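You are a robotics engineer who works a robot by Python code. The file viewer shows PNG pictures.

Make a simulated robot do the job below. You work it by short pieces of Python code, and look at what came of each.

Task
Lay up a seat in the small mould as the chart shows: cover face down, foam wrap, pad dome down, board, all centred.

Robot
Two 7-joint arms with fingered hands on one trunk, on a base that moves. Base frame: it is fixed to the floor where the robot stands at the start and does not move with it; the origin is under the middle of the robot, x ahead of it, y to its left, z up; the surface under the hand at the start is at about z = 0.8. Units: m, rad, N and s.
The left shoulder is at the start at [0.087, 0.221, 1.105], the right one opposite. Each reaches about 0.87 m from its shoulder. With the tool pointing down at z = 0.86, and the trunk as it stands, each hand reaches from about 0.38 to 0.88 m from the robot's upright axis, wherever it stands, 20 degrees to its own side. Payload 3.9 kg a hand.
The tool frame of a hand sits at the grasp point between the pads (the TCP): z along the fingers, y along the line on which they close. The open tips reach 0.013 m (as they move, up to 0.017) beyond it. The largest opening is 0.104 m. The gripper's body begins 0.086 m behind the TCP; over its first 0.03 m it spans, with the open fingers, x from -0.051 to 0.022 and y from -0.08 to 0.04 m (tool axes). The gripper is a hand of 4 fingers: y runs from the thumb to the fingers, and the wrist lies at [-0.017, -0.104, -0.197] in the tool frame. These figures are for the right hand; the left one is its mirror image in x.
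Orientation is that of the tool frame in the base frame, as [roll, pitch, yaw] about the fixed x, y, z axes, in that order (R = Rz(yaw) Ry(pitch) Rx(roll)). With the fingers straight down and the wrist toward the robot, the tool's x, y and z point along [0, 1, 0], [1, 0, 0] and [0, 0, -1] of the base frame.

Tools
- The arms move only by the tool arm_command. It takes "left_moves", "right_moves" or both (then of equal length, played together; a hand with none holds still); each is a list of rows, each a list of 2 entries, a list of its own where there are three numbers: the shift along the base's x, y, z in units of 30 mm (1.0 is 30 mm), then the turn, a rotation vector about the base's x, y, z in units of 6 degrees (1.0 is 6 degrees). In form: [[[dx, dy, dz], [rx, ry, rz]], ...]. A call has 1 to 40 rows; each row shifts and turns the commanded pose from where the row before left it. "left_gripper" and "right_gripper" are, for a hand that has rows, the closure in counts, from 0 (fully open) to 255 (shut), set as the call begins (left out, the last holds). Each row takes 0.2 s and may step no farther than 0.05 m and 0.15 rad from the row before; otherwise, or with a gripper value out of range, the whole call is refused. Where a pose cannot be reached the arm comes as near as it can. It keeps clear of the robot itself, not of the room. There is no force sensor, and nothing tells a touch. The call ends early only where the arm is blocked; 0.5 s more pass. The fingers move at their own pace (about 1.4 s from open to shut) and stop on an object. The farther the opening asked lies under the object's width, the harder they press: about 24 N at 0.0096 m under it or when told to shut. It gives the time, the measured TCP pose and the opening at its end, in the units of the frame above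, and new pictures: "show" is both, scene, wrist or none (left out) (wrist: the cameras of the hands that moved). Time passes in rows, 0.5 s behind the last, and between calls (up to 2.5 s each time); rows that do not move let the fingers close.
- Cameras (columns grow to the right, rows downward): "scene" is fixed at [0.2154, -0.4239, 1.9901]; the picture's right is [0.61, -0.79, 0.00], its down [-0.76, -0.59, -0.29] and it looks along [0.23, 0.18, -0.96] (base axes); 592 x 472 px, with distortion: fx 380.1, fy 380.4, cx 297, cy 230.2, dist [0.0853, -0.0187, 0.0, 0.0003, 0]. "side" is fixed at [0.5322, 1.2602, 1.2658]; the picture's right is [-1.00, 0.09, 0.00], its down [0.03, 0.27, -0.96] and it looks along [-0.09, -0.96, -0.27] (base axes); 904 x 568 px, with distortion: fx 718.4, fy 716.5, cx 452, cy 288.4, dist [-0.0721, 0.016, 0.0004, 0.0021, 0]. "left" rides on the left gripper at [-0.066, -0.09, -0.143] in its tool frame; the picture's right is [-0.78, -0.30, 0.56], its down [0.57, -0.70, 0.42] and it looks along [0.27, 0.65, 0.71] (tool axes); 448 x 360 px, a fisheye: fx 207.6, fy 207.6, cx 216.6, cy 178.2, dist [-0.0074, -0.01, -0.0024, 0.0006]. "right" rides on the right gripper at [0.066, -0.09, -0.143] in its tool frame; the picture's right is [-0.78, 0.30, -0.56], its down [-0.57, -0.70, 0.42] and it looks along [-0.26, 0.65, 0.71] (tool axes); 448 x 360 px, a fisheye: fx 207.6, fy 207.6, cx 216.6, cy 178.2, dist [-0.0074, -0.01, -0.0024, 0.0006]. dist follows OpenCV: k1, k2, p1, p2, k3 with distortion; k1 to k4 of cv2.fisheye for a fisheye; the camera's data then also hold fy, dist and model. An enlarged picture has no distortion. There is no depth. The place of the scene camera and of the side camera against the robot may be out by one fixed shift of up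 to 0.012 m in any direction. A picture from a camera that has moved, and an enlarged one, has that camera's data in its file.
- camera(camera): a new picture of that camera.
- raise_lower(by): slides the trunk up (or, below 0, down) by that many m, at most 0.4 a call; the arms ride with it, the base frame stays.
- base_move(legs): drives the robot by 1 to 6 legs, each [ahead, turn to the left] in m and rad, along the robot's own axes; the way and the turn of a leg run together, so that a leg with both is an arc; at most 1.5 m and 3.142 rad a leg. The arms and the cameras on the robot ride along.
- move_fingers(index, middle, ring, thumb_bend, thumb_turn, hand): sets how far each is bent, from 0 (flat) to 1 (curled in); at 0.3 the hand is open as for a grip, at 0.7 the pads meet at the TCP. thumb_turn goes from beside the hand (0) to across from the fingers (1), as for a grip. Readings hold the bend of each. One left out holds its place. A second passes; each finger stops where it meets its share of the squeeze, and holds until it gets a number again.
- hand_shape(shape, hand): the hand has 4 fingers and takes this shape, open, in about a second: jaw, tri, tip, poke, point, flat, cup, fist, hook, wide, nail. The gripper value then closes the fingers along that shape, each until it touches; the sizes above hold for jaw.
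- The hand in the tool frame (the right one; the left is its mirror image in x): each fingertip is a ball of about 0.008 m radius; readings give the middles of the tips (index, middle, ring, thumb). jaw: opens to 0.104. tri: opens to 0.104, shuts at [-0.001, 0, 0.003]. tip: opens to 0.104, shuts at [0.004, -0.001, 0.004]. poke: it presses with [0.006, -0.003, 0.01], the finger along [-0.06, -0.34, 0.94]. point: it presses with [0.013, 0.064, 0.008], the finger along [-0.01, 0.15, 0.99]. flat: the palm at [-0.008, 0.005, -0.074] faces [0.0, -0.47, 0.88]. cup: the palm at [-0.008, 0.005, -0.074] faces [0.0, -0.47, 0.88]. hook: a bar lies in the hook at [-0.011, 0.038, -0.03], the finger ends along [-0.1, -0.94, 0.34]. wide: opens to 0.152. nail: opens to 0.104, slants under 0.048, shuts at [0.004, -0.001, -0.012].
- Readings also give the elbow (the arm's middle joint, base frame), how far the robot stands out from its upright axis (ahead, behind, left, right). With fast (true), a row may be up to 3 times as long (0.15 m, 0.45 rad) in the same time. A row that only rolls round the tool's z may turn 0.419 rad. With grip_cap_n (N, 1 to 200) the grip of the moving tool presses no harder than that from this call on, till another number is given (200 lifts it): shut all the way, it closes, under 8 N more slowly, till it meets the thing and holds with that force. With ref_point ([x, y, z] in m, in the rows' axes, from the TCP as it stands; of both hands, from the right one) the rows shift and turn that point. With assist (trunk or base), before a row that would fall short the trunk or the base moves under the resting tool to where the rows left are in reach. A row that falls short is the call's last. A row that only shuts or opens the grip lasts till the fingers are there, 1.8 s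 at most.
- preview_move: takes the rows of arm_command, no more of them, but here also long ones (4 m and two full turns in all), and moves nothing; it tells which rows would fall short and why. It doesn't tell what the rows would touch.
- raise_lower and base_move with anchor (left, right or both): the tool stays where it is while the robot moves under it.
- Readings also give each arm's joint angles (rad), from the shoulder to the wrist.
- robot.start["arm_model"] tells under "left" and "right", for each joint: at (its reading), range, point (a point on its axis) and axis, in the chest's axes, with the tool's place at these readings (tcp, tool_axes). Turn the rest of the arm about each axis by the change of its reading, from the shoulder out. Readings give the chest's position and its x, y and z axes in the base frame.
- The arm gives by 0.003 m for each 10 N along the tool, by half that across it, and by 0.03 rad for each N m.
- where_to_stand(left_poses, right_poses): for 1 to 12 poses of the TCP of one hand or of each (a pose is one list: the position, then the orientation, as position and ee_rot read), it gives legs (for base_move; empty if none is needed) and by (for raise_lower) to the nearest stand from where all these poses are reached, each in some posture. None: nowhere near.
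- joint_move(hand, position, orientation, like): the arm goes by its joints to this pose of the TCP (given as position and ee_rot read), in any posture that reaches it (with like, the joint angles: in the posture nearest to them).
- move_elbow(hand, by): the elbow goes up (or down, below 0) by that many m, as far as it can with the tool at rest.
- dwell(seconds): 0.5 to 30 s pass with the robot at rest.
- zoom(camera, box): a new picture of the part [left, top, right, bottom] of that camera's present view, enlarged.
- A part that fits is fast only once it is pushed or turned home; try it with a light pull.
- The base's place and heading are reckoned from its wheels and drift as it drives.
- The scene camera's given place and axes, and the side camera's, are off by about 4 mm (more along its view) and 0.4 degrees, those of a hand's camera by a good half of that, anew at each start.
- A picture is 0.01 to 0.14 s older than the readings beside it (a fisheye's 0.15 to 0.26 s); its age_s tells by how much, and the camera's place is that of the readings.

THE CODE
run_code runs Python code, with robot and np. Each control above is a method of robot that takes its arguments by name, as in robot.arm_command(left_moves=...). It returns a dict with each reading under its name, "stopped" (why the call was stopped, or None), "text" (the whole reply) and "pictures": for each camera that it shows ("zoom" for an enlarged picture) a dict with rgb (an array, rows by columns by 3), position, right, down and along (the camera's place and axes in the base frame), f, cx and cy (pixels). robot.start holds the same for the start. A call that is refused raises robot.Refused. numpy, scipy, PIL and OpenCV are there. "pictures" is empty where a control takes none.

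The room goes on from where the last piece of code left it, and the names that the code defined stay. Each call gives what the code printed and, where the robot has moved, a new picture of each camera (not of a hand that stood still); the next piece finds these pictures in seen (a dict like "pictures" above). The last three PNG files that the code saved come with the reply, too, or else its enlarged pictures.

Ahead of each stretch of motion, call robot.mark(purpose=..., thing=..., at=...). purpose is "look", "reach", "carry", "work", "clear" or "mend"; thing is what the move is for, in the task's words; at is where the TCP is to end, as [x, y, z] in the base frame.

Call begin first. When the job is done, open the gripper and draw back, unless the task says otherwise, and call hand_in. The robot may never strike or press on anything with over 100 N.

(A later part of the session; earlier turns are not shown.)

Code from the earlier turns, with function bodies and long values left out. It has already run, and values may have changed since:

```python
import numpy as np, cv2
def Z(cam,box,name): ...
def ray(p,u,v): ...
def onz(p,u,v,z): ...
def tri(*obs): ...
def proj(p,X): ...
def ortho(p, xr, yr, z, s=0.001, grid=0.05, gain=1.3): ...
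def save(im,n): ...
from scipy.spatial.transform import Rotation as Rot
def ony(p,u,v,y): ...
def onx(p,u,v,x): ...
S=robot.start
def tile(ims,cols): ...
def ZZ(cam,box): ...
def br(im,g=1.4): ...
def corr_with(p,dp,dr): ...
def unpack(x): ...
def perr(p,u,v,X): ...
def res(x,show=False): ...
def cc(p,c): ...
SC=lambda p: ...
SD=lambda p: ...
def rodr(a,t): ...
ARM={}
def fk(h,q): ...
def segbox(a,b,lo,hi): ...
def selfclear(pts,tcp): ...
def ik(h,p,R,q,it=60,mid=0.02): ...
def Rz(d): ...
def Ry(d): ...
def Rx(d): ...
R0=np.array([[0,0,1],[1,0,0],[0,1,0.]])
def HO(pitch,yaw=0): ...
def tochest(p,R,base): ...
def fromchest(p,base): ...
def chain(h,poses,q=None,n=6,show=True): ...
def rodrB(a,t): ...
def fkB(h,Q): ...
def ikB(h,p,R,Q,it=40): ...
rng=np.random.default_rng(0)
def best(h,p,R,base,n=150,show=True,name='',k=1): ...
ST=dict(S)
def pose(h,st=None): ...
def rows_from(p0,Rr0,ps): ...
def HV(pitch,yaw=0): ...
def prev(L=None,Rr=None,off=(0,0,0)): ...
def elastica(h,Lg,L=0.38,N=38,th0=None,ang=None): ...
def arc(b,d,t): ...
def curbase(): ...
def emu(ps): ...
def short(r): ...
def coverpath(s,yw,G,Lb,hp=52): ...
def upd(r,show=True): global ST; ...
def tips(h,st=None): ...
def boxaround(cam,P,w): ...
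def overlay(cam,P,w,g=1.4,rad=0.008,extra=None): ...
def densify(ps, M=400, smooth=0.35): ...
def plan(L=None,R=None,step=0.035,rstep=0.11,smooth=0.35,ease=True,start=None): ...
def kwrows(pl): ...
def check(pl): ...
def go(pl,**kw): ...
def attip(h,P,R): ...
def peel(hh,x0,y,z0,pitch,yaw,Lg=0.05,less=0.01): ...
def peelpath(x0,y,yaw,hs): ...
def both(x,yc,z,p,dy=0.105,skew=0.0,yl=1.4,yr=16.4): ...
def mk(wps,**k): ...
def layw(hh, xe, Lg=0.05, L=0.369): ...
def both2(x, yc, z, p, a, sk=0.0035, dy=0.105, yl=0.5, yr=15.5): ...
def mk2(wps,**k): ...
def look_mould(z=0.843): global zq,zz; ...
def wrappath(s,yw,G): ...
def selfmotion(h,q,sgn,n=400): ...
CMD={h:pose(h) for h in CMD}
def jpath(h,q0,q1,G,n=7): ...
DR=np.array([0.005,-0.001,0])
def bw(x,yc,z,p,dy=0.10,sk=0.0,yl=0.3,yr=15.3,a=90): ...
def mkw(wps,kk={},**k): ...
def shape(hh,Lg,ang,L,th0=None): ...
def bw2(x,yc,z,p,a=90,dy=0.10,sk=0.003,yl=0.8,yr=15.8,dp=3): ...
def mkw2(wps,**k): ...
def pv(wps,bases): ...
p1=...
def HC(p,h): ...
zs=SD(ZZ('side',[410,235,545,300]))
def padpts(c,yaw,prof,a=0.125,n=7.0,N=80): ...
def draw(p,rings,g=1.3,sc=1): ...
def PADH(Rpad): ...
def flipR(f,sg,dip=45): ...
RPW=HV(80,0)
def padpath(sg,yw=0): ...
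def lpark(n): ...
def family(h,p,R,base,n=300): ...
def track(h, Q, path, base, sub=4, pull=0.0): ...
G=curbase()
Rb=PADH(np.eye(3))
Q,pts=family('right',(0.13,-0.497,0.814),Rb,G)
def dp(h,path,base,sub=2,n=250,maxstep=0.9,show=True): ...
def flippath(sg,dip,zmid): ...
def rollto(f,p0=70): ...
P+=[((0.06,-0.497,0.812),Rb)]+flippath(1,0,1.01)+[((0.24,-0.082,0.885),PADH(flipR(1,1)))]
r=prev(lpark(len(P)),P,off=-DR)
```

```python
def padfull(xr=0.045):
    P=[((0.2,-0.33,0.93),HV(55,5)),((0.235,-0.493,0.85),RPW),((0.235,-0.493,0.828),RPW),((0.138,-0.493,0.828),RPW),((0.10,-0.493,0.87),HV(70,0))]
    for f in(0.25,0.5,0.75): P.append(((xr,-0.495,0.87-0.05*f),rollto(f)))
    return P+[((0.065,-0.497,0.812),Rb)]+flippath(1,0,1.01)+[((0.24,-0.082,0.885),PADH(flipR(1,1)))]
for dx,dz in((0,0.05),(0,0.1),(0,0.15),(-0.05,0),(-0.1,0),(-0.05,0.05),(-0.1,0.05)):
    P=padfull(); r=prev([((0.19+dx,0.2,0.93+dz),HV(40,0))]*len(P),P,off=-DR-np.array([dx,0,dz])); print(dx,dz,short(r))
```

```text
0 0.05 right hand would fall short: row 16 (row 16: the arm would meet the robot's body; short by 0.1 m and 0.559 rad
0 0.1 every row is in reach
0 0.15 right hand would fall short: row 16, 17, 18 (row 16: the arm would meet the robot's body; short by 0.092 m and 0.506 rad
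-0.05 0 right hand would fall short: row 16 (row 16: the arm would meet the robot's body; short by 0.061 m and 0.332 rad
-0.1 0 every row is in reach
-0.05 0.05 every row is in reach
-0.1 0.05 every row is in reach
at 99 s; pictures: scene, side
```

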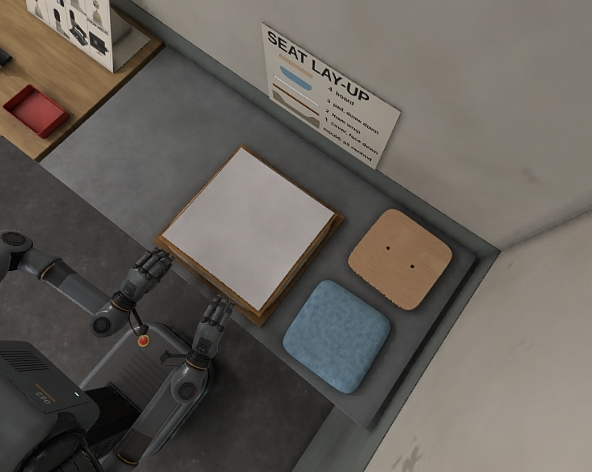

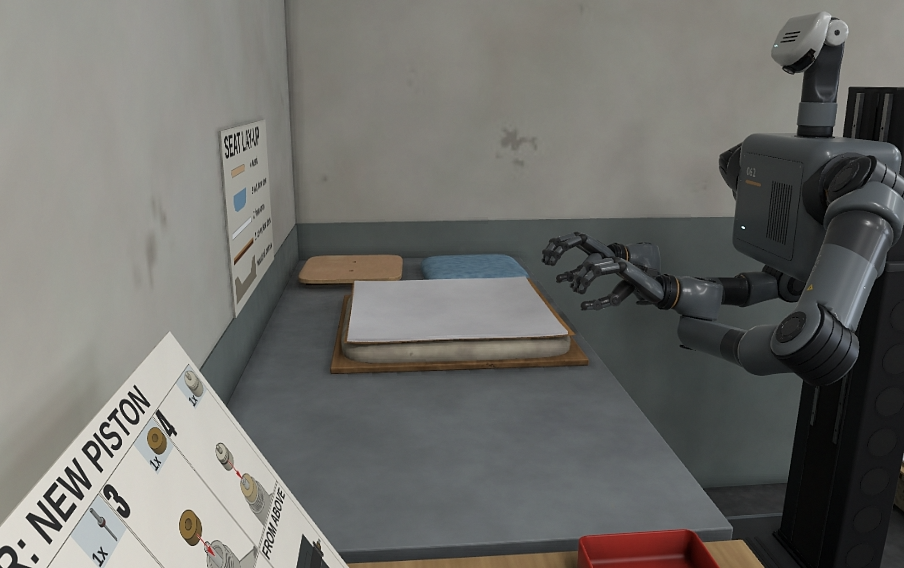

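```python
robot.mark(purpose='reach',thing='pad',at=[0.235,-0.493,0.84])
r=upd(robot.base_move(legs=[[-0.10,0]]))
r=upd(robot.hand_shape(shape='wide',hand='right')); print(ST['right_fingertips'])
CMD={h:pose(h) for h in CMD}
z1,i1=overlay('scene',np.r_[tips('left'),tips('right')]+DR,140,1.7); z3,i3=overlay('side',np.r_[tips('left'),tips('right')]+DR,170,1.3)
save(i1,'a.png'); save(i3,'b.png')
```

```text
t 100.4 stopped None base [-0.3968, -0.0031, 0.008] chest [-0.3994, -0.0002, 1.0998]
  left [0.0816, 0.0209, 0.891] [2.025, -0.008, 1.588] w 0.0253 bend [0.61, 0.6, 0.6, 0.6, 1.0] q [ 0.61  0.71 -1.48  2.05 -1.1  -1.59  1.76] elb [-0.1593, 0.376, 0.9159]
  right [0.0847, -0.1778, 0.8922] [2.061, -0.138, 1.813] w 0.0242 bend [0.61, 0.61, 0.61, 0.62, 1.0] q [-0.58  0.09 -0.18  2.2  -1.06  0.19  1.24] elb [-0.4631, -0.2365, 0.8401]
t 101.3 stopped None base [-0.3967, -0.0031, 0.006] chest [-0.3968, -0.0015, 1.1007]
  left [0.0825, 0.0203, 0.8908] [2.029, -0.007, 1.586] w 0.0253 bend [0.61, 0.6, 0.6, 0.6, 1.0] q [ 0.61  0.71 -1.48  2.05 -1.1  -1.59  1.76] elb [-0.1593, 0.376, 0.9159]
  right [0.0855, -0.1773, 0.8931] [2.061, -0.138, 1.813] w 0.1421 bend [0.16, 0.17, 0.15, 0.0, 0.96] q [-0.58  0.09 -0.18  2.2  -1.06  0.19  1.24] elb [-0.4631, -0.2365, 0.8401]
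[[0.0148, 0.0809, -0.0116], [-0.0112, 0.0816, -0.0109], [-0.0369, 0.081, -0.0151], [0.0004, -0.0817, -0.0112]]
at 102 s; pictures: scene, right, left, side, a.png, b.png
```

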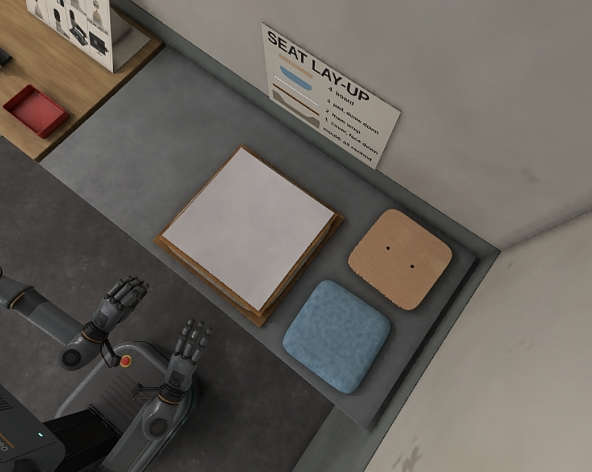

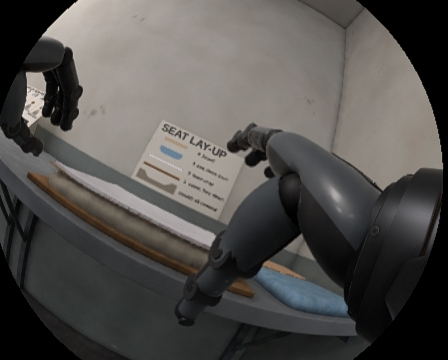

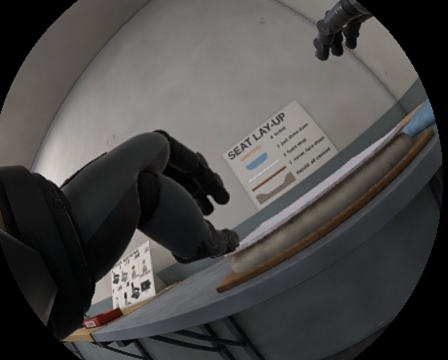

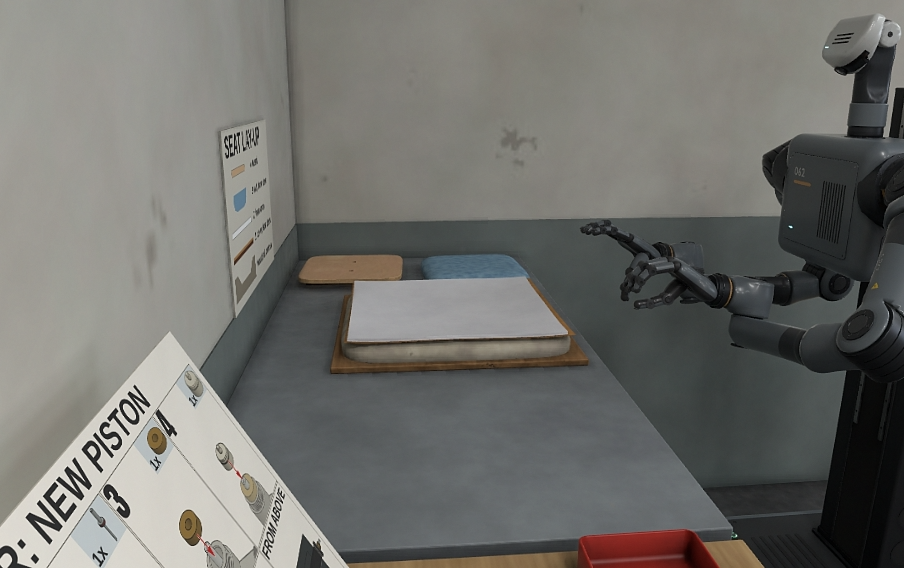

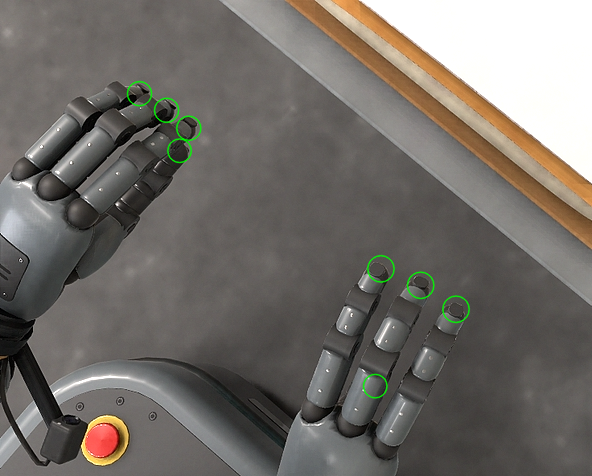

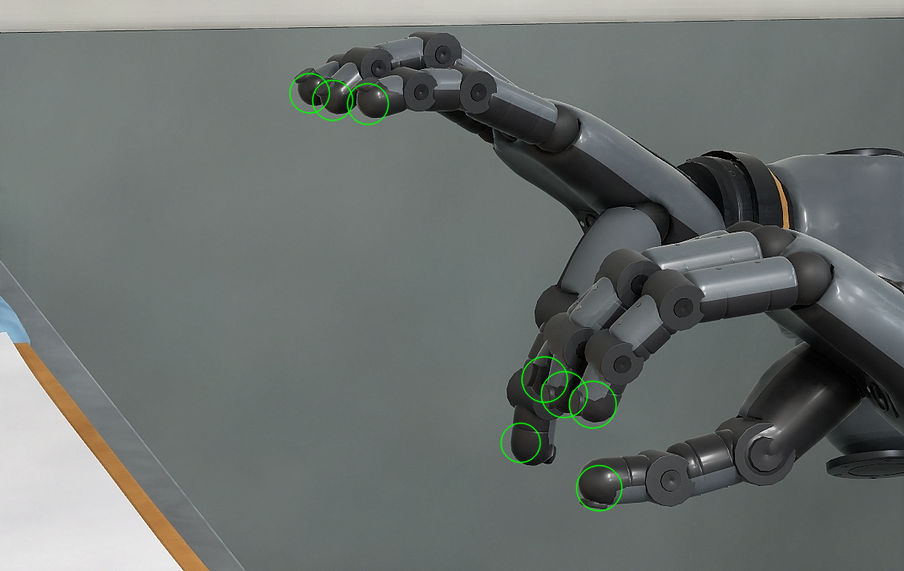

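```python
DR=np.array([0.0035,-0.001,0])
RPW=HV(82,0); FW=np.array([0.002,0.0812,-0.0112])
def atw(P): return (np.array(P)-RPW@FW,RPW)
PP0=np.array([0.315,-0.494,0.842])
pl=plan(L=[((0.10,0.1,0.92),HV(35,0)),((0.11,0.2,0.95),HV(45,0))],R=[(atw(PP0+[-0.04,0.05,0.065])[0],HV(75,2)),atw(PP0+[0,0,0.010])],step=0.042)
print(np.round([np.r_[(p+DR+R@np.array(ST['right_fingertips'][3])),(p+DR+R@np.array(ST['right_fingertips'][1]))] for p,R in pl['right']],3))
robot.mark(purpose='reach',thing='pad',at=pl['right'][-1][0].tolist())
if check(pl): go(pl)
z3,i3=overlay('side',tips('right')+DR,150,1.3); save(i3,'a.png')
```

```text
[[ 0.044 -0.199  0.829  0.133 -0.21   0.966]
 [ 0.051 -0.235  0.834  0.154 -0.243  0.961]
 [ 0.059 -0.27   0.839  0.174 -0.276  0.955]
 [ 0.068 -0.303  0.845  0.194 -0.308  0.949]
 [ 0.077 -0.338  0.851  0.213 -0.342  0.942]
 [ 0.087 -0.371  0.858  0.232 -0.375  0.935]
 [ 0.099 -0.405  0.863  0.251 -0.409  0.925]
 [ 0.114 -0.439  0.866  0.27  -0.446  0.912]
 [ 0.13  -0.468  0.856  0.29  -0.476  0.89 ]
 [ 0.146 -0.486  0.838  0.307 -0.497  0.864]
 [ 0.154 -0.496  0.829  0.315 -0.507  0.852]]
11 rows: every row is in reach
t 104.5 stopped None base [-0.3967, -0.0031, 0.008] chest [-0.3967, -0.0013, 1.1008]
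  left [0.1059, 0.2028, 0.9506] [2.356, 0.002, 1.57] w 0.0253 bend [0.61, 0.6, 0.6, 0.6, 1.0] q [ 0.08  1.44 -0.66  2.51 -0.53 -1.05  1.74] elb [-0.2962, 0.5075, 1.0457]
  right [0.2308, -0.495, 0.8283] [3.005, -0.001, 1.57] w 0.1504 bend [0.14, 0.16, 0.13, 0.0, 0.96] q [ 0.54  1.56 -0.85  1.64  1.22 -0.49  0.48] elb [-0.2423, -0.5029, 1.1016]
  left err mm [-0.6  1.8  0.6] deg [-0.1 -0.  -0. ]
  right err mm [-1.8  0.  -1.3] deg [ 0.1  0.2 -0. ]
at 104 s; pictures: scene, right, left, side, a.png
```

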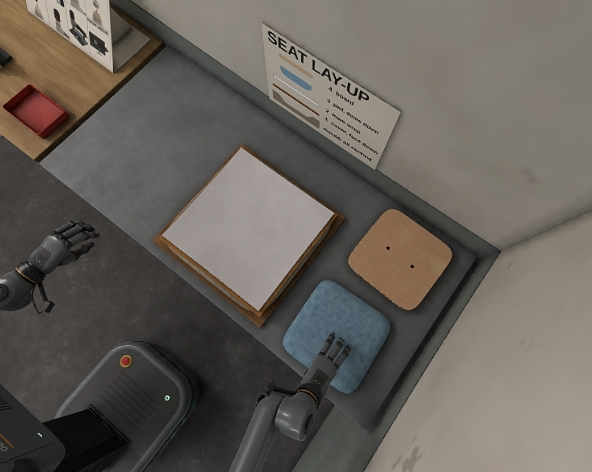

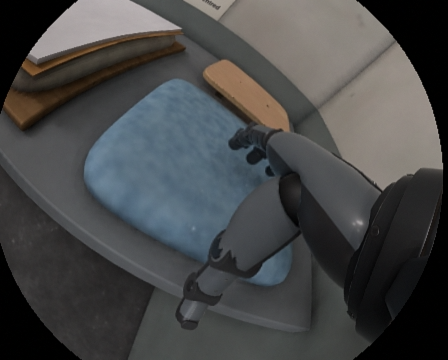

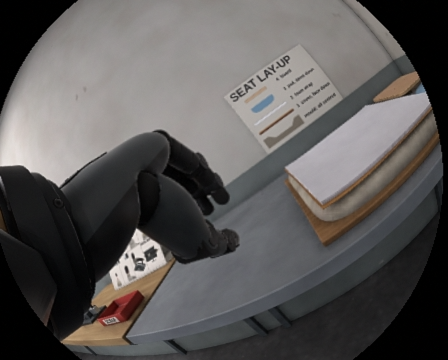

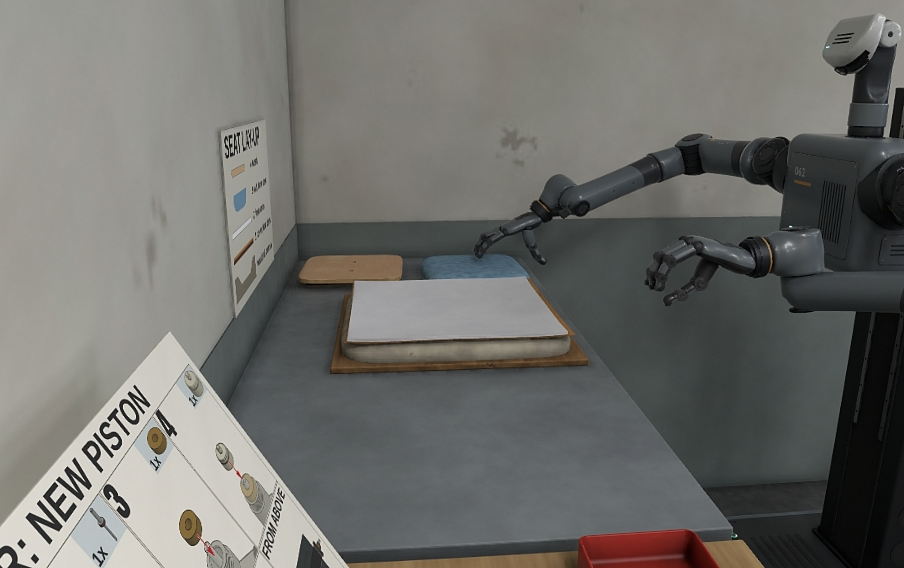

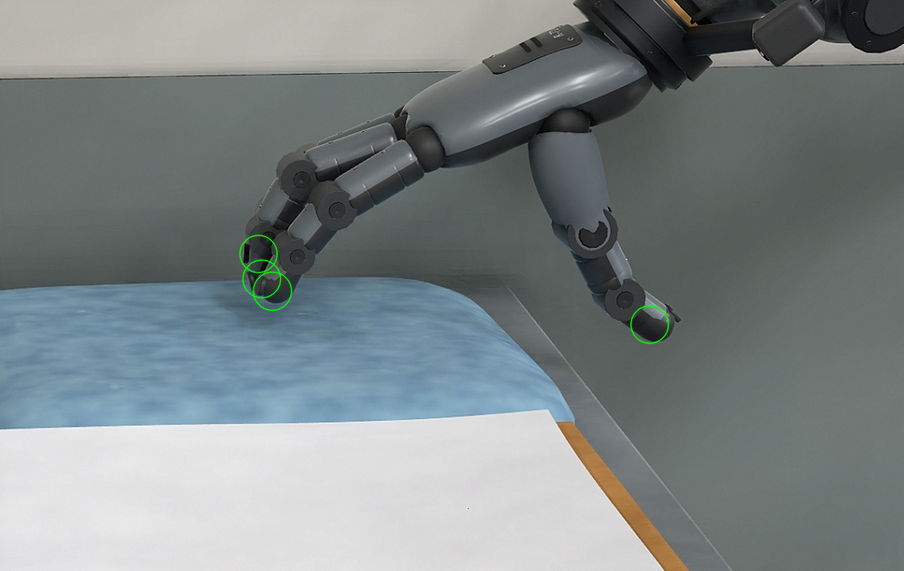

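```python
print(ST['right_fingertips'],tips('right')+DR)
FW=np.mean(ST['right_fingertips'][:2],0)
def rd(pr): return (pr[0]-DR,pr[1])
pl={'right':[rd(atw(PP0+[-d,0,dz])) for d,dz in((0,0.003),(0,-0.0045),(0.004,-0.0045),(0.018,-0.0045),(0.038,-0.0045),(0.058,-0.0045),(0.07,-0.0045))]}
robot.mark(purpose='work',thing='pad',at=pl['right'][-1][0].tolist())
if check(pl): go(pl)
print(tips('right')+DR)
zp=SC(ZZ('scene',[250,275,405,430])); save(ortho(zp,(0.05,0.5),(-0.7,-0.3),0.812,0.0006,gain=1.5),'b.png')
z3,i3=overlay('side',tips('right')+DR,150,1.3); save(i3,'a.png')
```

```text
[[0.0149, 0.0828, -0.0133], [-0.0105, 0.0841, -0.0126], [-0.0369, 0.083, -0.0178], [0.0004, -0.083, -0.0146]] [[ 0.3145 -0.4812  0.8528]
 [ 0.3159 -0.5066  0.8522]
 [ 0.3141 -0.533   0.8572]
 [ 0.1501 -0.4955  0.8315]]
7 rows: every row is in reach
t 106.3 stopped None base [-0.3967, -0.0031, 0.008] chest [-0.3967, -0.0014, 1.1008]
  left [0.1062, 0.2028, 0.9507] [2.352, 0.001, 1.573] w 0.0253 bend [0.61, 0.6, 0.6, 0.6, 1.0] q [ 0.08  1.43 -0.67  2.51 -0.53 -1.06  1.75] elb [-0.2953, 0.5048, 1.044]
  right [0.1609, -0.4951, 0.8121] [2.996, 0.003, 1.567] w 0.1512 bend [0.14, 0.15, 0.13, 0.0, 0.96] q [ 0.24  1.78 -0.79  1.86  0.94 -0.27  0.85] elb [-0.2894, -0.5069, 1.1479]
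  right err mm [ 0.2  0.1 -1. ] deg [-0.2 -0.3 -0.2]
[[ 0.2442 -0.4804  0.8388]
 [ 0.2464 -0.5072  0.8387]
 [ 0.2438 -0.5332  0.8419]
 [ 0.0802 -0.4954  0.8145]]
at 106 s; pictures: scene, right, side, b.png, a.png
```

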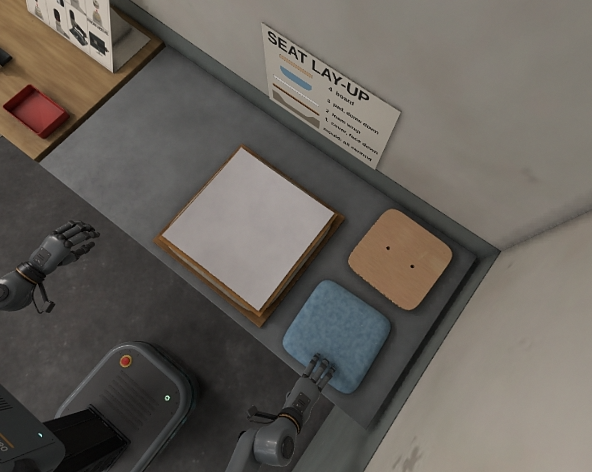

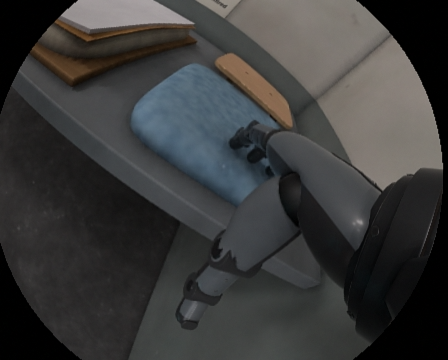

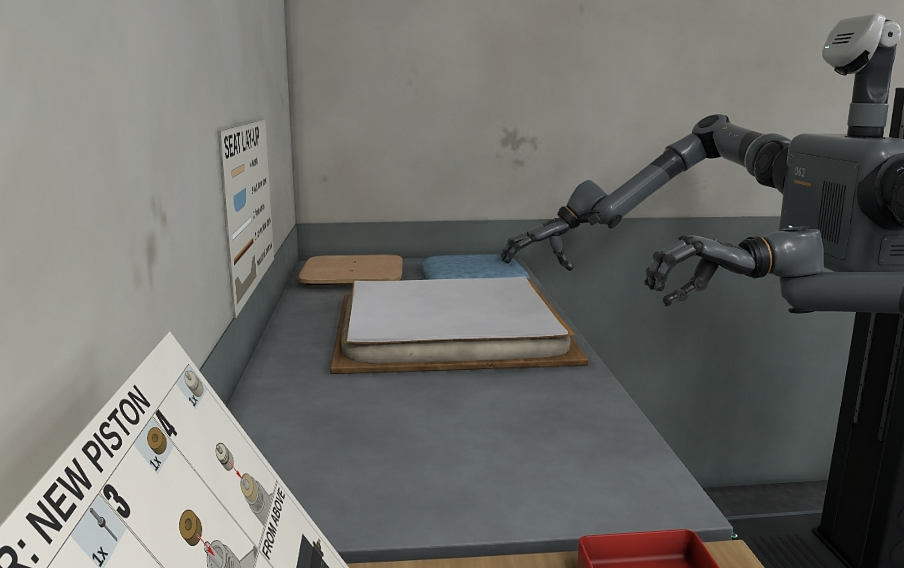

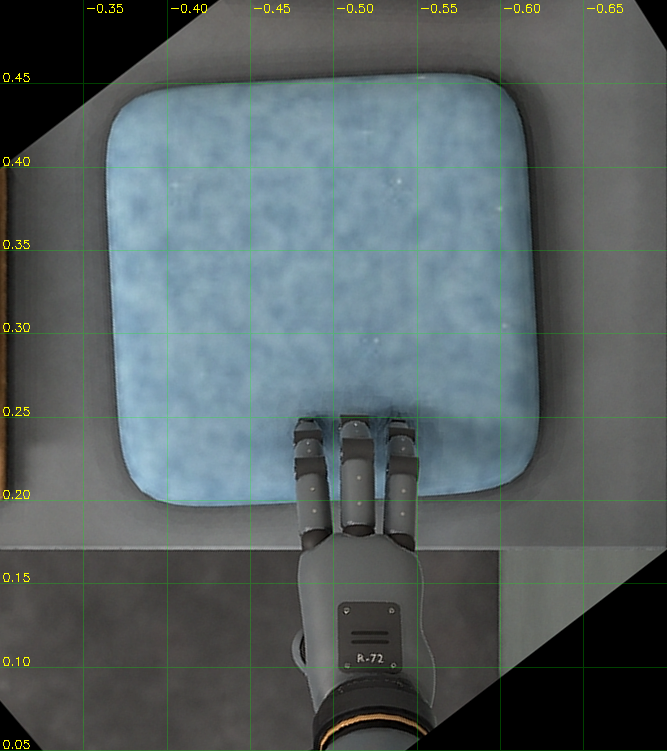

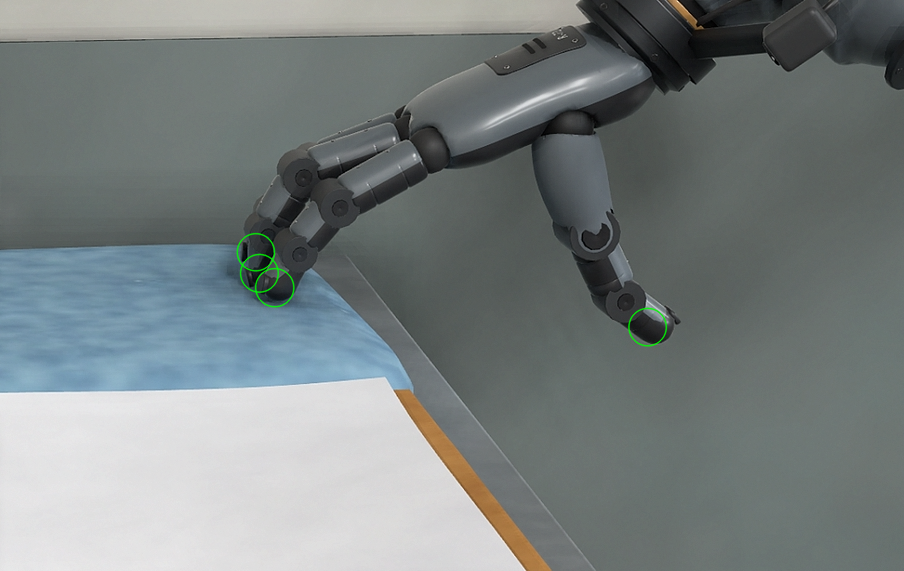

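```python
scp=cc(S['pictures']['scene'],'scene')
for (x,y),(u,v) in(((0.391,-0.539),(251,233)),((0.296,-0.5255),(498,236)),((0.389,-0.405),(287,317))):
    uv=proj(scp,[[x,y,0.812]])[0]; print(tri((scp,*uv),(p1 if isinstance(p1,dict) else zs,u,v)))
zr=HC(ZZ('right',[190,90,300,200]),'right'); save(br(cv2.resize(zr['rgb'],None,fx=2,fy=2,interpolation=cv2.INTER_CUBIC),1.5),'a.png')
```

```text
(array([ 0.3887, -0.537 ,  0.8323]), [np.float64(0.0005614296431753079), np.float64(0.0005614296431751801)])
(array([ 0.2949, -0.5237,  0.8324]), [np.float64(0.00013645192205886028), np.float64(0.00013645192205886193)])
(array([ 0.3867, -0.4053,  0.8324]), [np.float64(0.0005886111849548009), np.float64(0.0005886111849548838)])
at 106 s; pictures: a.png
```

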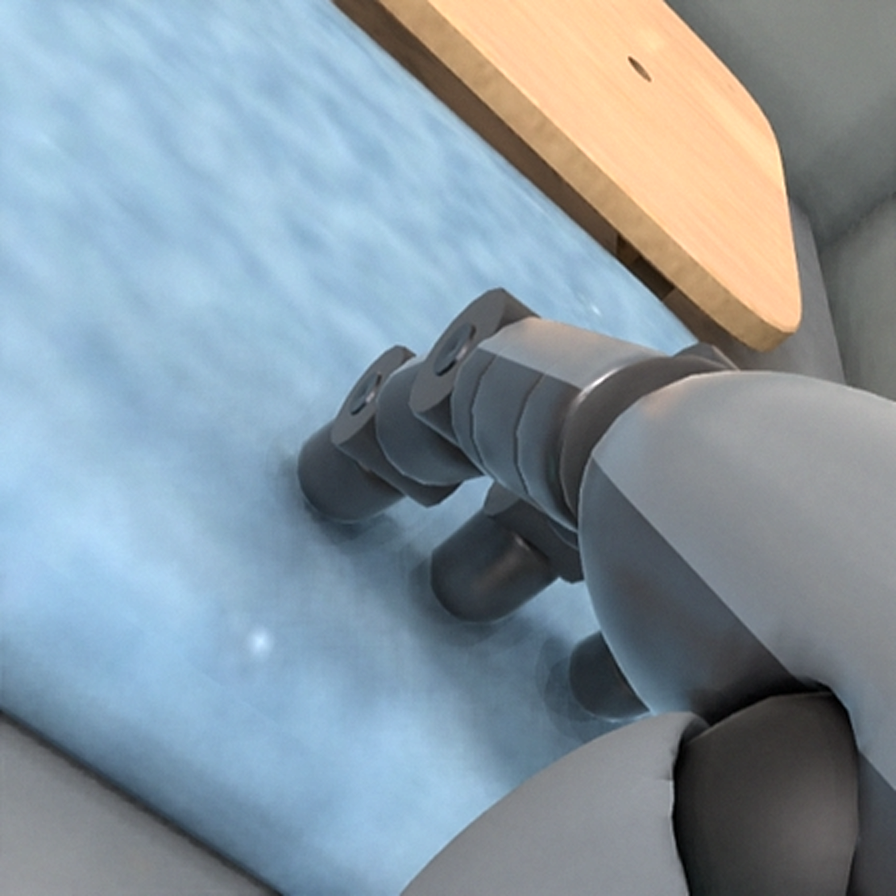

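```python
pl={'right':[rd(atw(PP0+[-0.07-d,0,-0.0098])) for d in(0,0.004,0.016,0.028)]}
robot.mark(purpose='work',thing='pad',at=pl['right'][-1][0].tolist())
if check(pl): go(pl)
print(tips('right')+DR)
zp=SC(ZZ('scene',[250,275,405,430])); save(ortho(zp,(0.05,0.5),(-0.7,-0.3),0.812,0.0006,gain=1.5),'b.png')
```

```text
4 rows: every row is in reach
t 107.5 stopped None base [-0.3968, -0.0031, 0.008] chest [-0.3973, -0.001, 1.1007]
  left [0.1062, 0.2037, 0.9514] [2.352, 0.001, 1.573] w 0.0253 bend [0.61, 0.6, 0.6, 0.6, 1.0] q [ 0.08  1.44 -0.66  2.51 -0.53 -1.05  1.75] elb [-0.2952, 0.5063, 1.0453]
  right [0.1356, -0.4962, 0.8107] [2.99, 0.003, 1.569] w 0.1512 bend [0.14, 0.16, 0.13, 0.0, 0.96] q [ 0.04  1.87 -0.7   1.88  0.65 -0.15  1.16] elb [-0.3, -0.5027, 1.1649]
  right err mm [ 2.9 -1.   2.9] deg [-0.2 -0.7 -0.1]
[[ 0.218  -0.4825  0.8369]
 [ 0.2205 -0.5084  0.8361]
 [ 0.2184 -0.5342  0.8409]
 [ 0.0548 -0.4966  0.8126]]
at 107 s; pictures: scene, right, side, b.png
```

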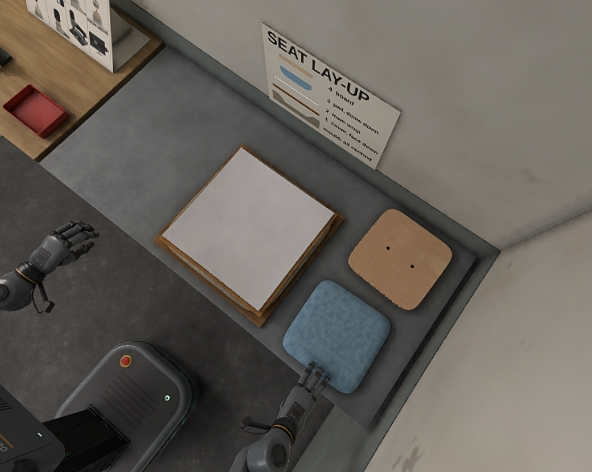

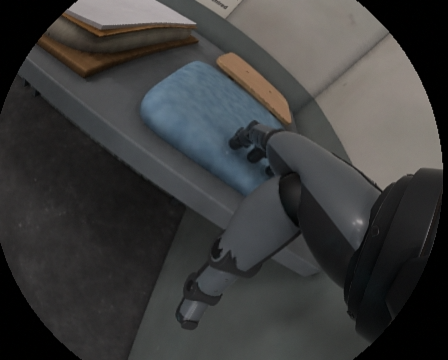

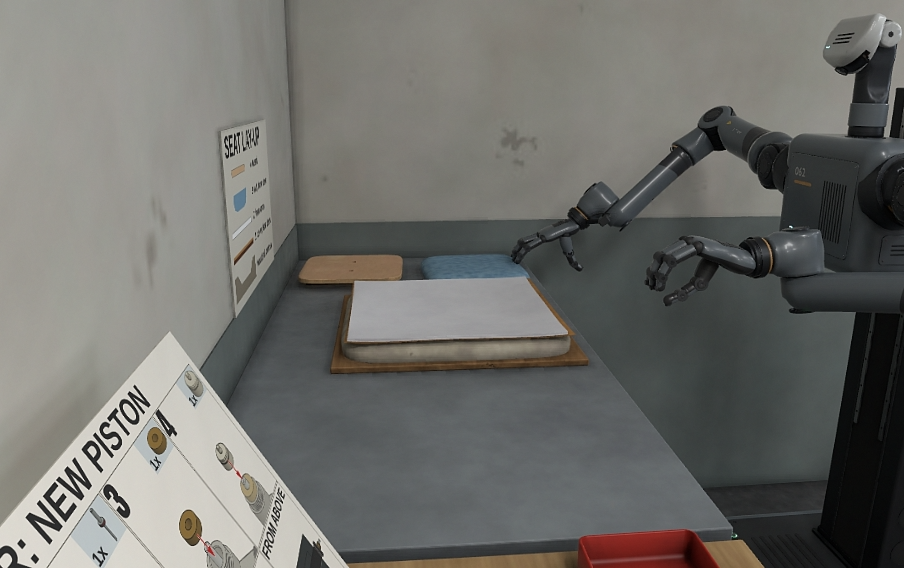

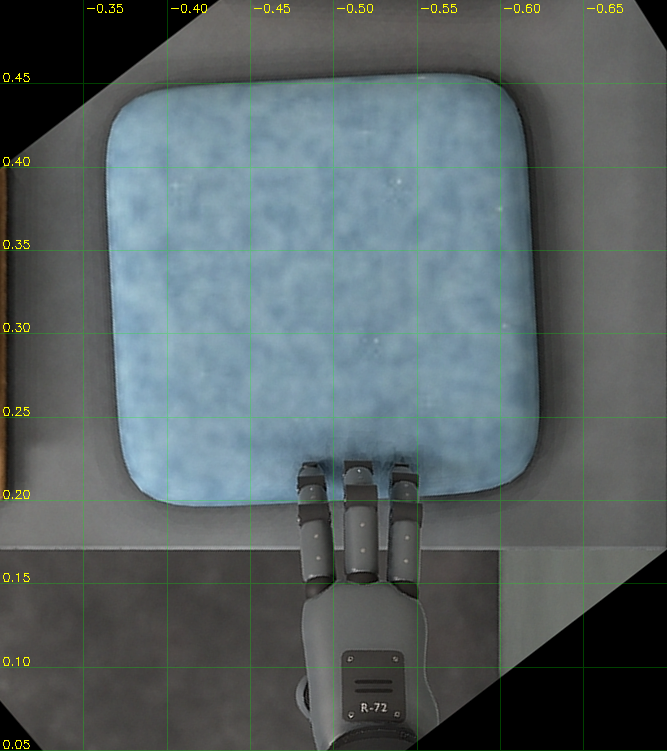

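```python
F35=np.array([0.0,0.052,0.0045])
def ath(P,R): return (np.array(P)-R@F35,R)
for pch,yw in((66,-10),(62,-15),(60,0)):
    Rh=HV(pch,yw)
    P=[(atw([0.23,-0.494,0.86])[0],RPW),(atw([0.36,-0.494,0.90])[0],HV(74,yw/2)),ath([0.468,-0.485,0.86],Rh),ath([0.468,-0.485,0.813],Rh),ath([0.365,-0.485,0.813],Rh),ath([0.365,-0.485,0.87],Rh)]
    print(pch,yw,short(prev(None,P,off=-DR)))
```

```text
66 -10 every row is in reach
62 -15 every row is in reach
60 0 every row is in reach
at 107 s; pictures: scene, side
```

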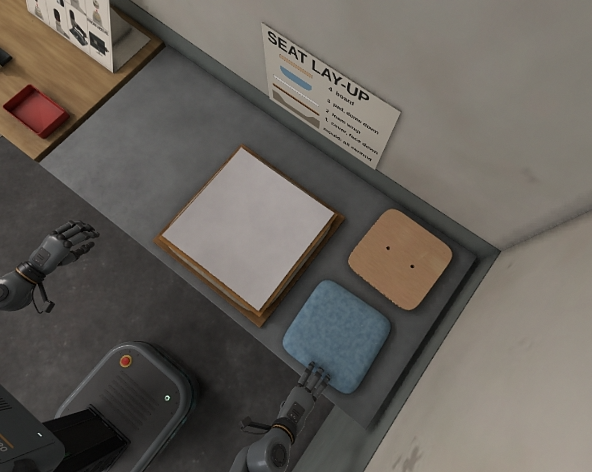

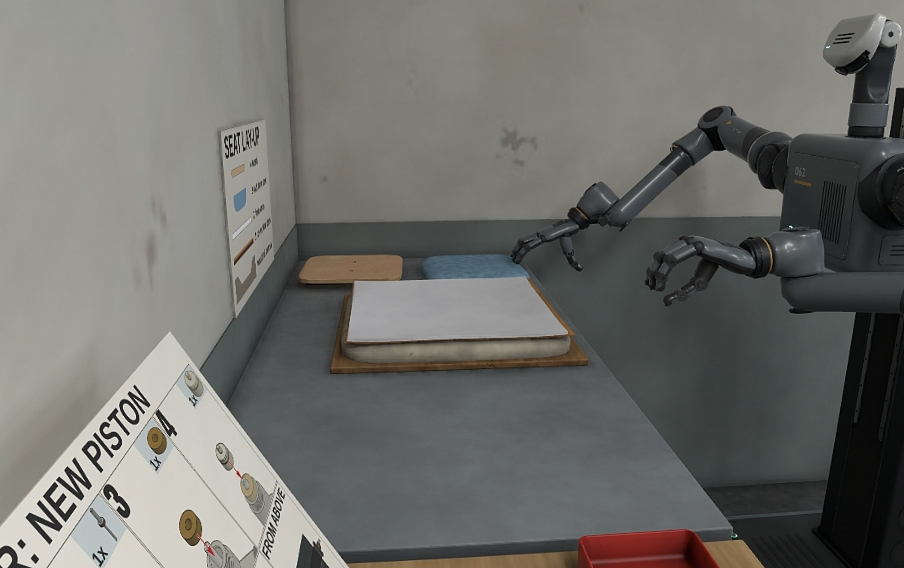

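```python
Rm=HV(74,-3)
pl=plan(R=[atw([0.235,-0.494,0.865]),(np.array([0.37,-0.488,0.92])-Rm@FW,Rm)],step=0.04)
robot.mark(purpose='mend',thing='pad',at=[0.41,-0.48,0.80])
if check(pl):
    go(pl)
    upd(robot.move_fingers(index=0.36,middle=0.36,ring=0.36,thumb_bend=0.0,thumb_turn=0.0,hand='right'))
print(ST['right_fingertips'],tips('right')+DR)
z3,i3=overlay('side',tips('right')+DR,170,1.3); save(i3,'a.png')
```

```text
6 rows: every row is in reach
t 109.1 stopped None base [-0.3968, -0.0031, 0.008] chest [-0.3977, -0.0014, 1.0982]
  left [0.1071, 0.2029, 0.9513] [2.352, 0.001, 1.573] w 0.0253 bend [0.61, 0.6, 0.6, 0.6, 1.0] q [ 0.08  1.44 -0.66  2.51 -0.53 -1.06  1.75] elb [-0.2971, 0.5036, 1.0433]
  right [0.2895, -0.485, 0.885] [2.865, 0.004, 1.515] w 0.1515 bend [0.14, 0.16, 0.13, 0.0, 0.96] q [ 0.6   1.44 -0.75  1.56  1.03 -0.55  0.6 ] elb [-0.2152, -0.4983, 1.0805]
  right err mm [-0.3  0.2  0.5] deg [-0.2  0.2 -0.2]
t 110.3 stopped None base [-0.3967, -0.0031, 0.008] chest [-0.3976, -0.0016, 1.0982]
  left [0.1072, 0.2027, 0.9512] [2.352, 0.001, 1.573] w 0.0253 bend [0.61, 0.6, 0.6, 0.6, 1.0] q [ 0.08  1.44 -0.66  2.51 -0.53 -1.05  1.75] elb [-0.2971, 0.5036, 1.0433]
  right [0.289, -0.4859, 0.8829] [2.864, 0.003, 1.515] w 0.1332 bend [0.27, 0.31, 0.34, 0.02, 0.64] q [ 0.6   1.44 -0.75  1.56  1.03 -0.54  0.61] elb [-0.2128, -0.4922, 1.0791]
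[[0.0124, 0.0648, 0.0002], [-0.0111, 0.0588, 0.0016], [-0.034, 0.0549, -0.001], [0.0506, -0.0769, -0.0182]] [[ 0.3555 -0.4779  0.9004]
 [ 0.3488 -0.5011  0.8975]
 [ 0.343  -0.5237  0.899 ]
 [ 0.2165 -0.432   0.8792]]
at 110 s; pictures: scene, right, side, a.png
```

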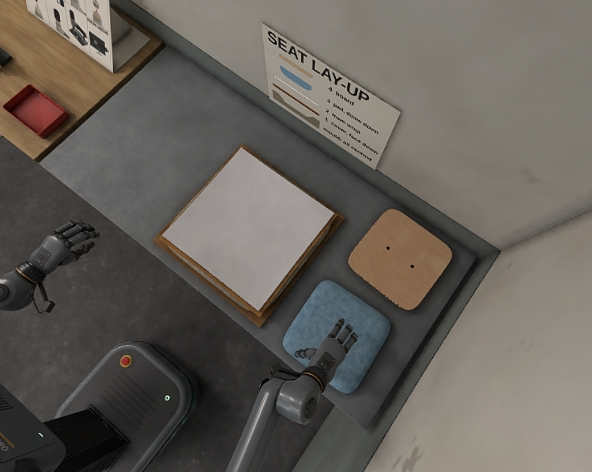

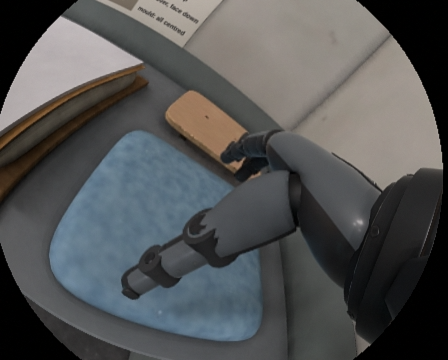

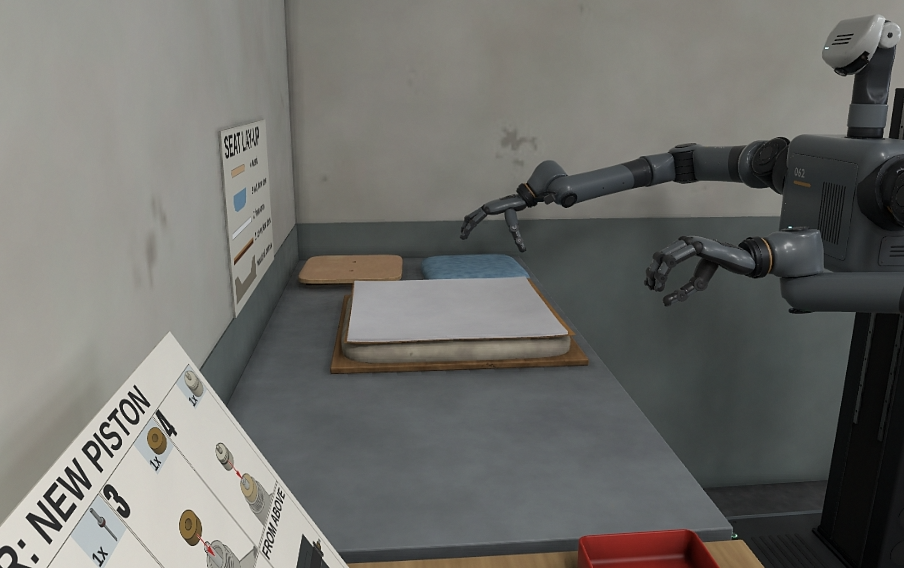

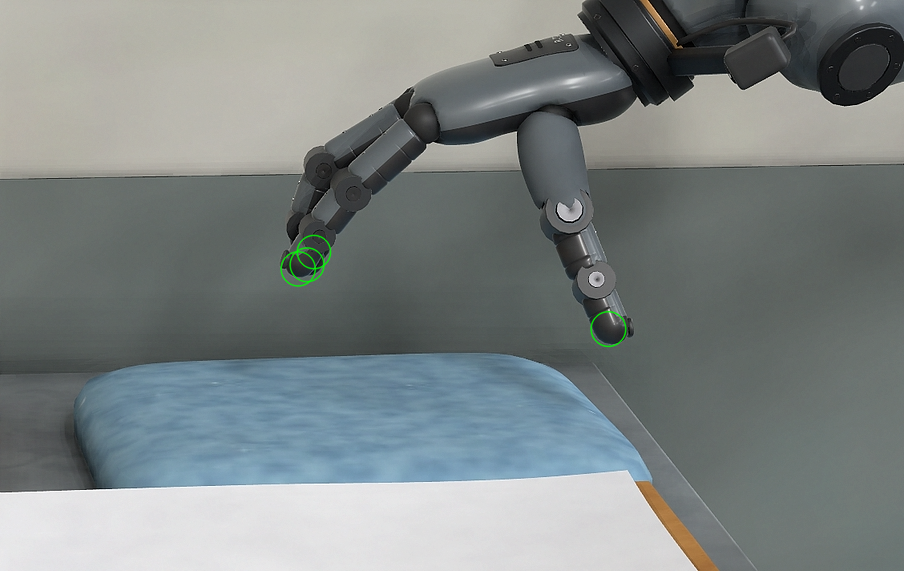

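```python
Rh=HV(68,0)
pl=plan(R=[ath([0.467,-0.487,0.895],Rh)],step=0.035)
robot.mark(purpose='reach',thing='pad',at=ath([0.467,-0.487,0.813],Rh)[0].tolist())
if check(pl): go(pl)
print(ST['right_fingertips'],tips('right')+DR)
z3,i3=overlay('side',tips('right')+DR,170,1.3); save(i3,'a.png')
z1,i1=overlay('scene',tips('right')+DR,110,1.5); save(i1,'b.png')
```

```text
5 rows: every row is in reach
t 111.8 stopped None base [-0.3968, -0.0031, 0.008] chest [-0.3977, -0.0016, 1.0982]
  left [0.107, 0.2027, 0.9513] [2.352, 0.001, 1.573] w 0.0253 bend [0.61, 0.6, 0.6, 0.6, 1.0] q [ 0.08  1.44 -0.66  2.51 -0.53 -1.06  1.75] elb [-0.2971, 0.5036, 1.0433]
  right [0.4111, -0.4868, 0.8792] [2.758, -0.003, 1.573] w 0.138 bend [0.36, 0.36, 0.36, 0.12, 0.2] q [ 0.99  0.99 -0.82  0.84  1.33 -0.49 -0.01] elb [-0.0994, -0.4098, 1.0478]
  right err mm [-2.5 -0.8 -0.5] deg [0.2 0.  0.1]
[[0.012, 0.0522, 0.0035], [-0.011, 0.0521, 0.0043], [-0.034, 0.052, 0.0001], [0.0992, -0.0562, -0.0602]] [[ 0.4643 -0.4757  0.8955]
 [ 0.4645 -0.4987  0.8947]
 [ 0.4629 -0.5218  0.8985]
 [ 0.3397 -0.3889  0.9143]]
at 112 s; pictures: scene, right, side, a.png, b.png
```

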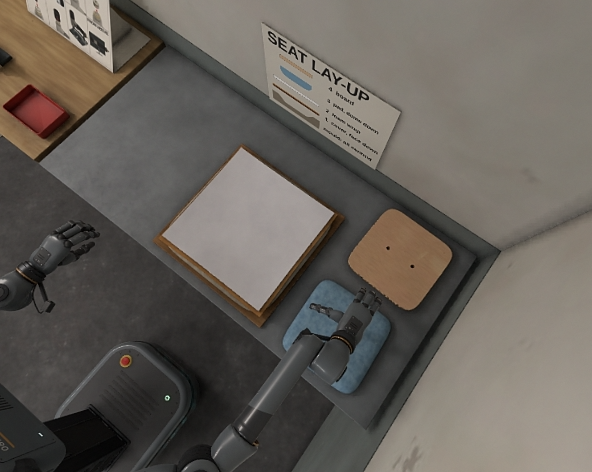

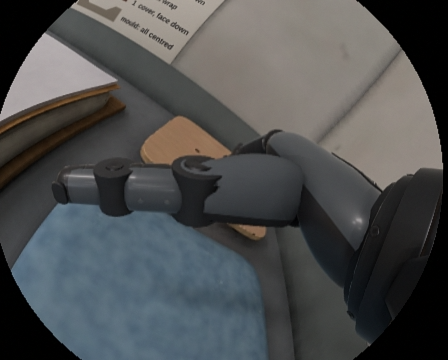

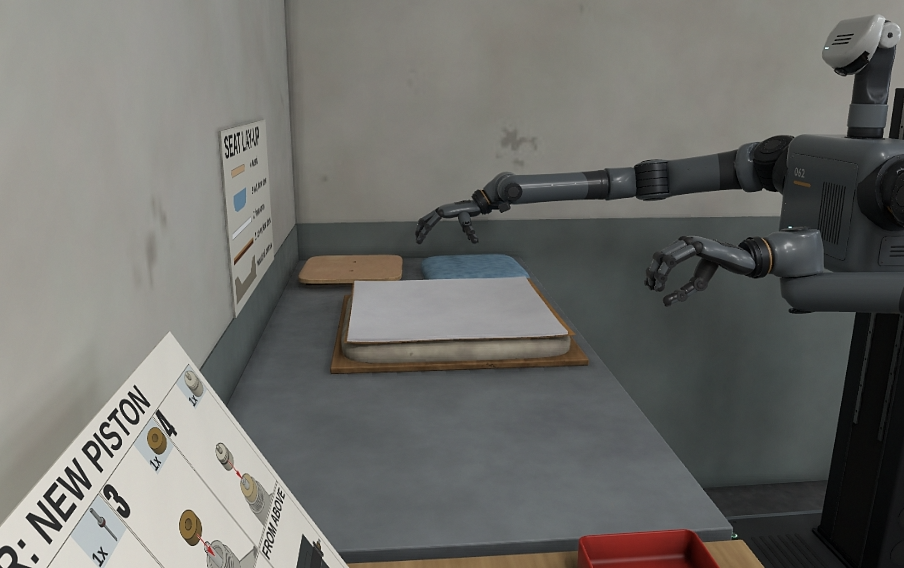

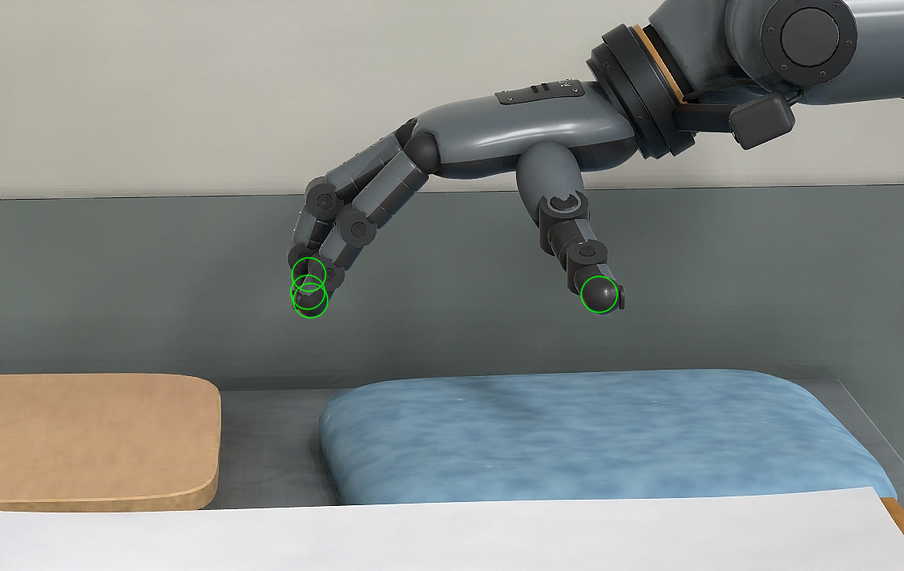

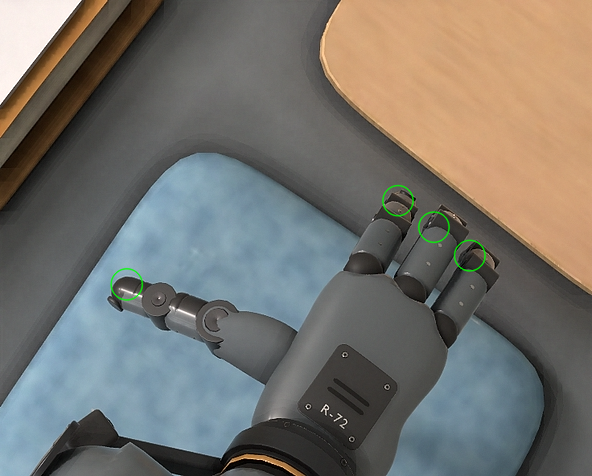

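```python
Rh=HV(70,1)
pl=plan(R=[ath([0.470,-0.482,0.845],Rh)],step=0.03)
robot.mark(purpose='reach',thing='pad',at=ath([0.470,-0.482,0.813],Rh)[0].tolist())
if check(pl): go(pl)
T=tips('right')+DR; print(ST['right_fingertips'],T)
if T[3,2]-T[1,2]>0.032:
    pl={'right':[rd(ath([x,-0.482,z],Rh)) for x,z in((0.470,0.828),(0.469,0.815),(0.464,0.8135),(0.45,0.8135),(0.43,0.8135),(0.41,0.8135),(0.395,0.8135))]}
    robot.mark(purpose='work',thing='pad',at=ath([0.363,-0.482,0.8135],Rh)[0].tolist())
    if check(pl): go(pl)
print(tips('right')+DR)
zp=SC(ZZ('scene',[250,275,405,430])); save(ortho(zp,(0.05,0.5),(-0.7,-0.3),0.812,0.0006,gain=1.5),'b.png')
z3,i3=overlay('side',tips('right')+DR,170,1.3); save(i3,'a.png')
```

```text
3 rows: every row is in reach
t 112.9 stopped None base [-0.3967, -0.0031, 0.008] chest [-0.3977, -0.0015, 1.0982]
  left [0.1071, 0.2027, 0.9512] [2.352, 0.001, 1.573] w 0.0253 bend [0.61, 0.6, 0.6, 0.6, 1.0] q [ 0.08  1.44 -0.66  2.51 -0.53 -1.05  1.75] elb [-0.2971, 0.5036, 1.0433]
  right [0.4159, -0.4826, 0.8304] [2.789, -0.002, 1.592] w 0.1482 bend [0.36, 0.36, 0.36, 0.09, 0.0] q [ 1.02  0.85 -0.79  0.61  1.46 -0.49 -0.27] elb [-0.0761, -0.3781, 1.0358]
  right err mm [-0.2 -0.7 -1. ] deg [ 0.1 -0.2  0.2]
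[[0.012, 0.0522, 0.0035], [-0.011, 0.0521, 0.0043], [-0.034, 0.052, 0.0001], [0.1079, -0.043, -0.0863]] [[ 0.4693 -0.4706  0.8452]
 [ 0.47   -0.4936  0.8443]
 [ 0.4689 -0.5166  0.8482]
 [ 0.347  -0.3773  0.8968]]
7 rows: every row is in reach
t 114.8 stopped None base [-0.3967, -0.0031, 0.008] chest [-0.3977, -0.0009, 1.0973]
  left [0.1071, 0.2027, 0.9511] [2.352, 0.001, 1.573] w 0.0253 bend [0.61, 0.6, 0.6, 0.6, 1.0] q [ 0.08  1.44 -0.66  2.51 -0.52 -1.06  1.75] elb [-0.2971, 0.5036, 1.0433]
  right [0.3419, -0.4823, 0.7996] [2.788, 0.003, 1.59] w 0.1508 bend [0.36, 0.36, 0.37, 0.0, 0.0] q [ 0.67  1.15 -0.83  1.21  1.07 -0.34  0.34] elb [-0.1655, -0.4593, 1.0191]
  right err mm [ 0.8 -0.4 -0.3] deg [-0.2 -0.3  0.1]
[[ 0.3942 -0.4711  0.8137]
 [ 0.396  -0.4933  0.8136]
 [ 0.3932 -0.5166  0.8174]
 [ 0.2686 -0.3777  0.8667]]
at 115 s; pictures: scene, right, side, b.png, a.png
```

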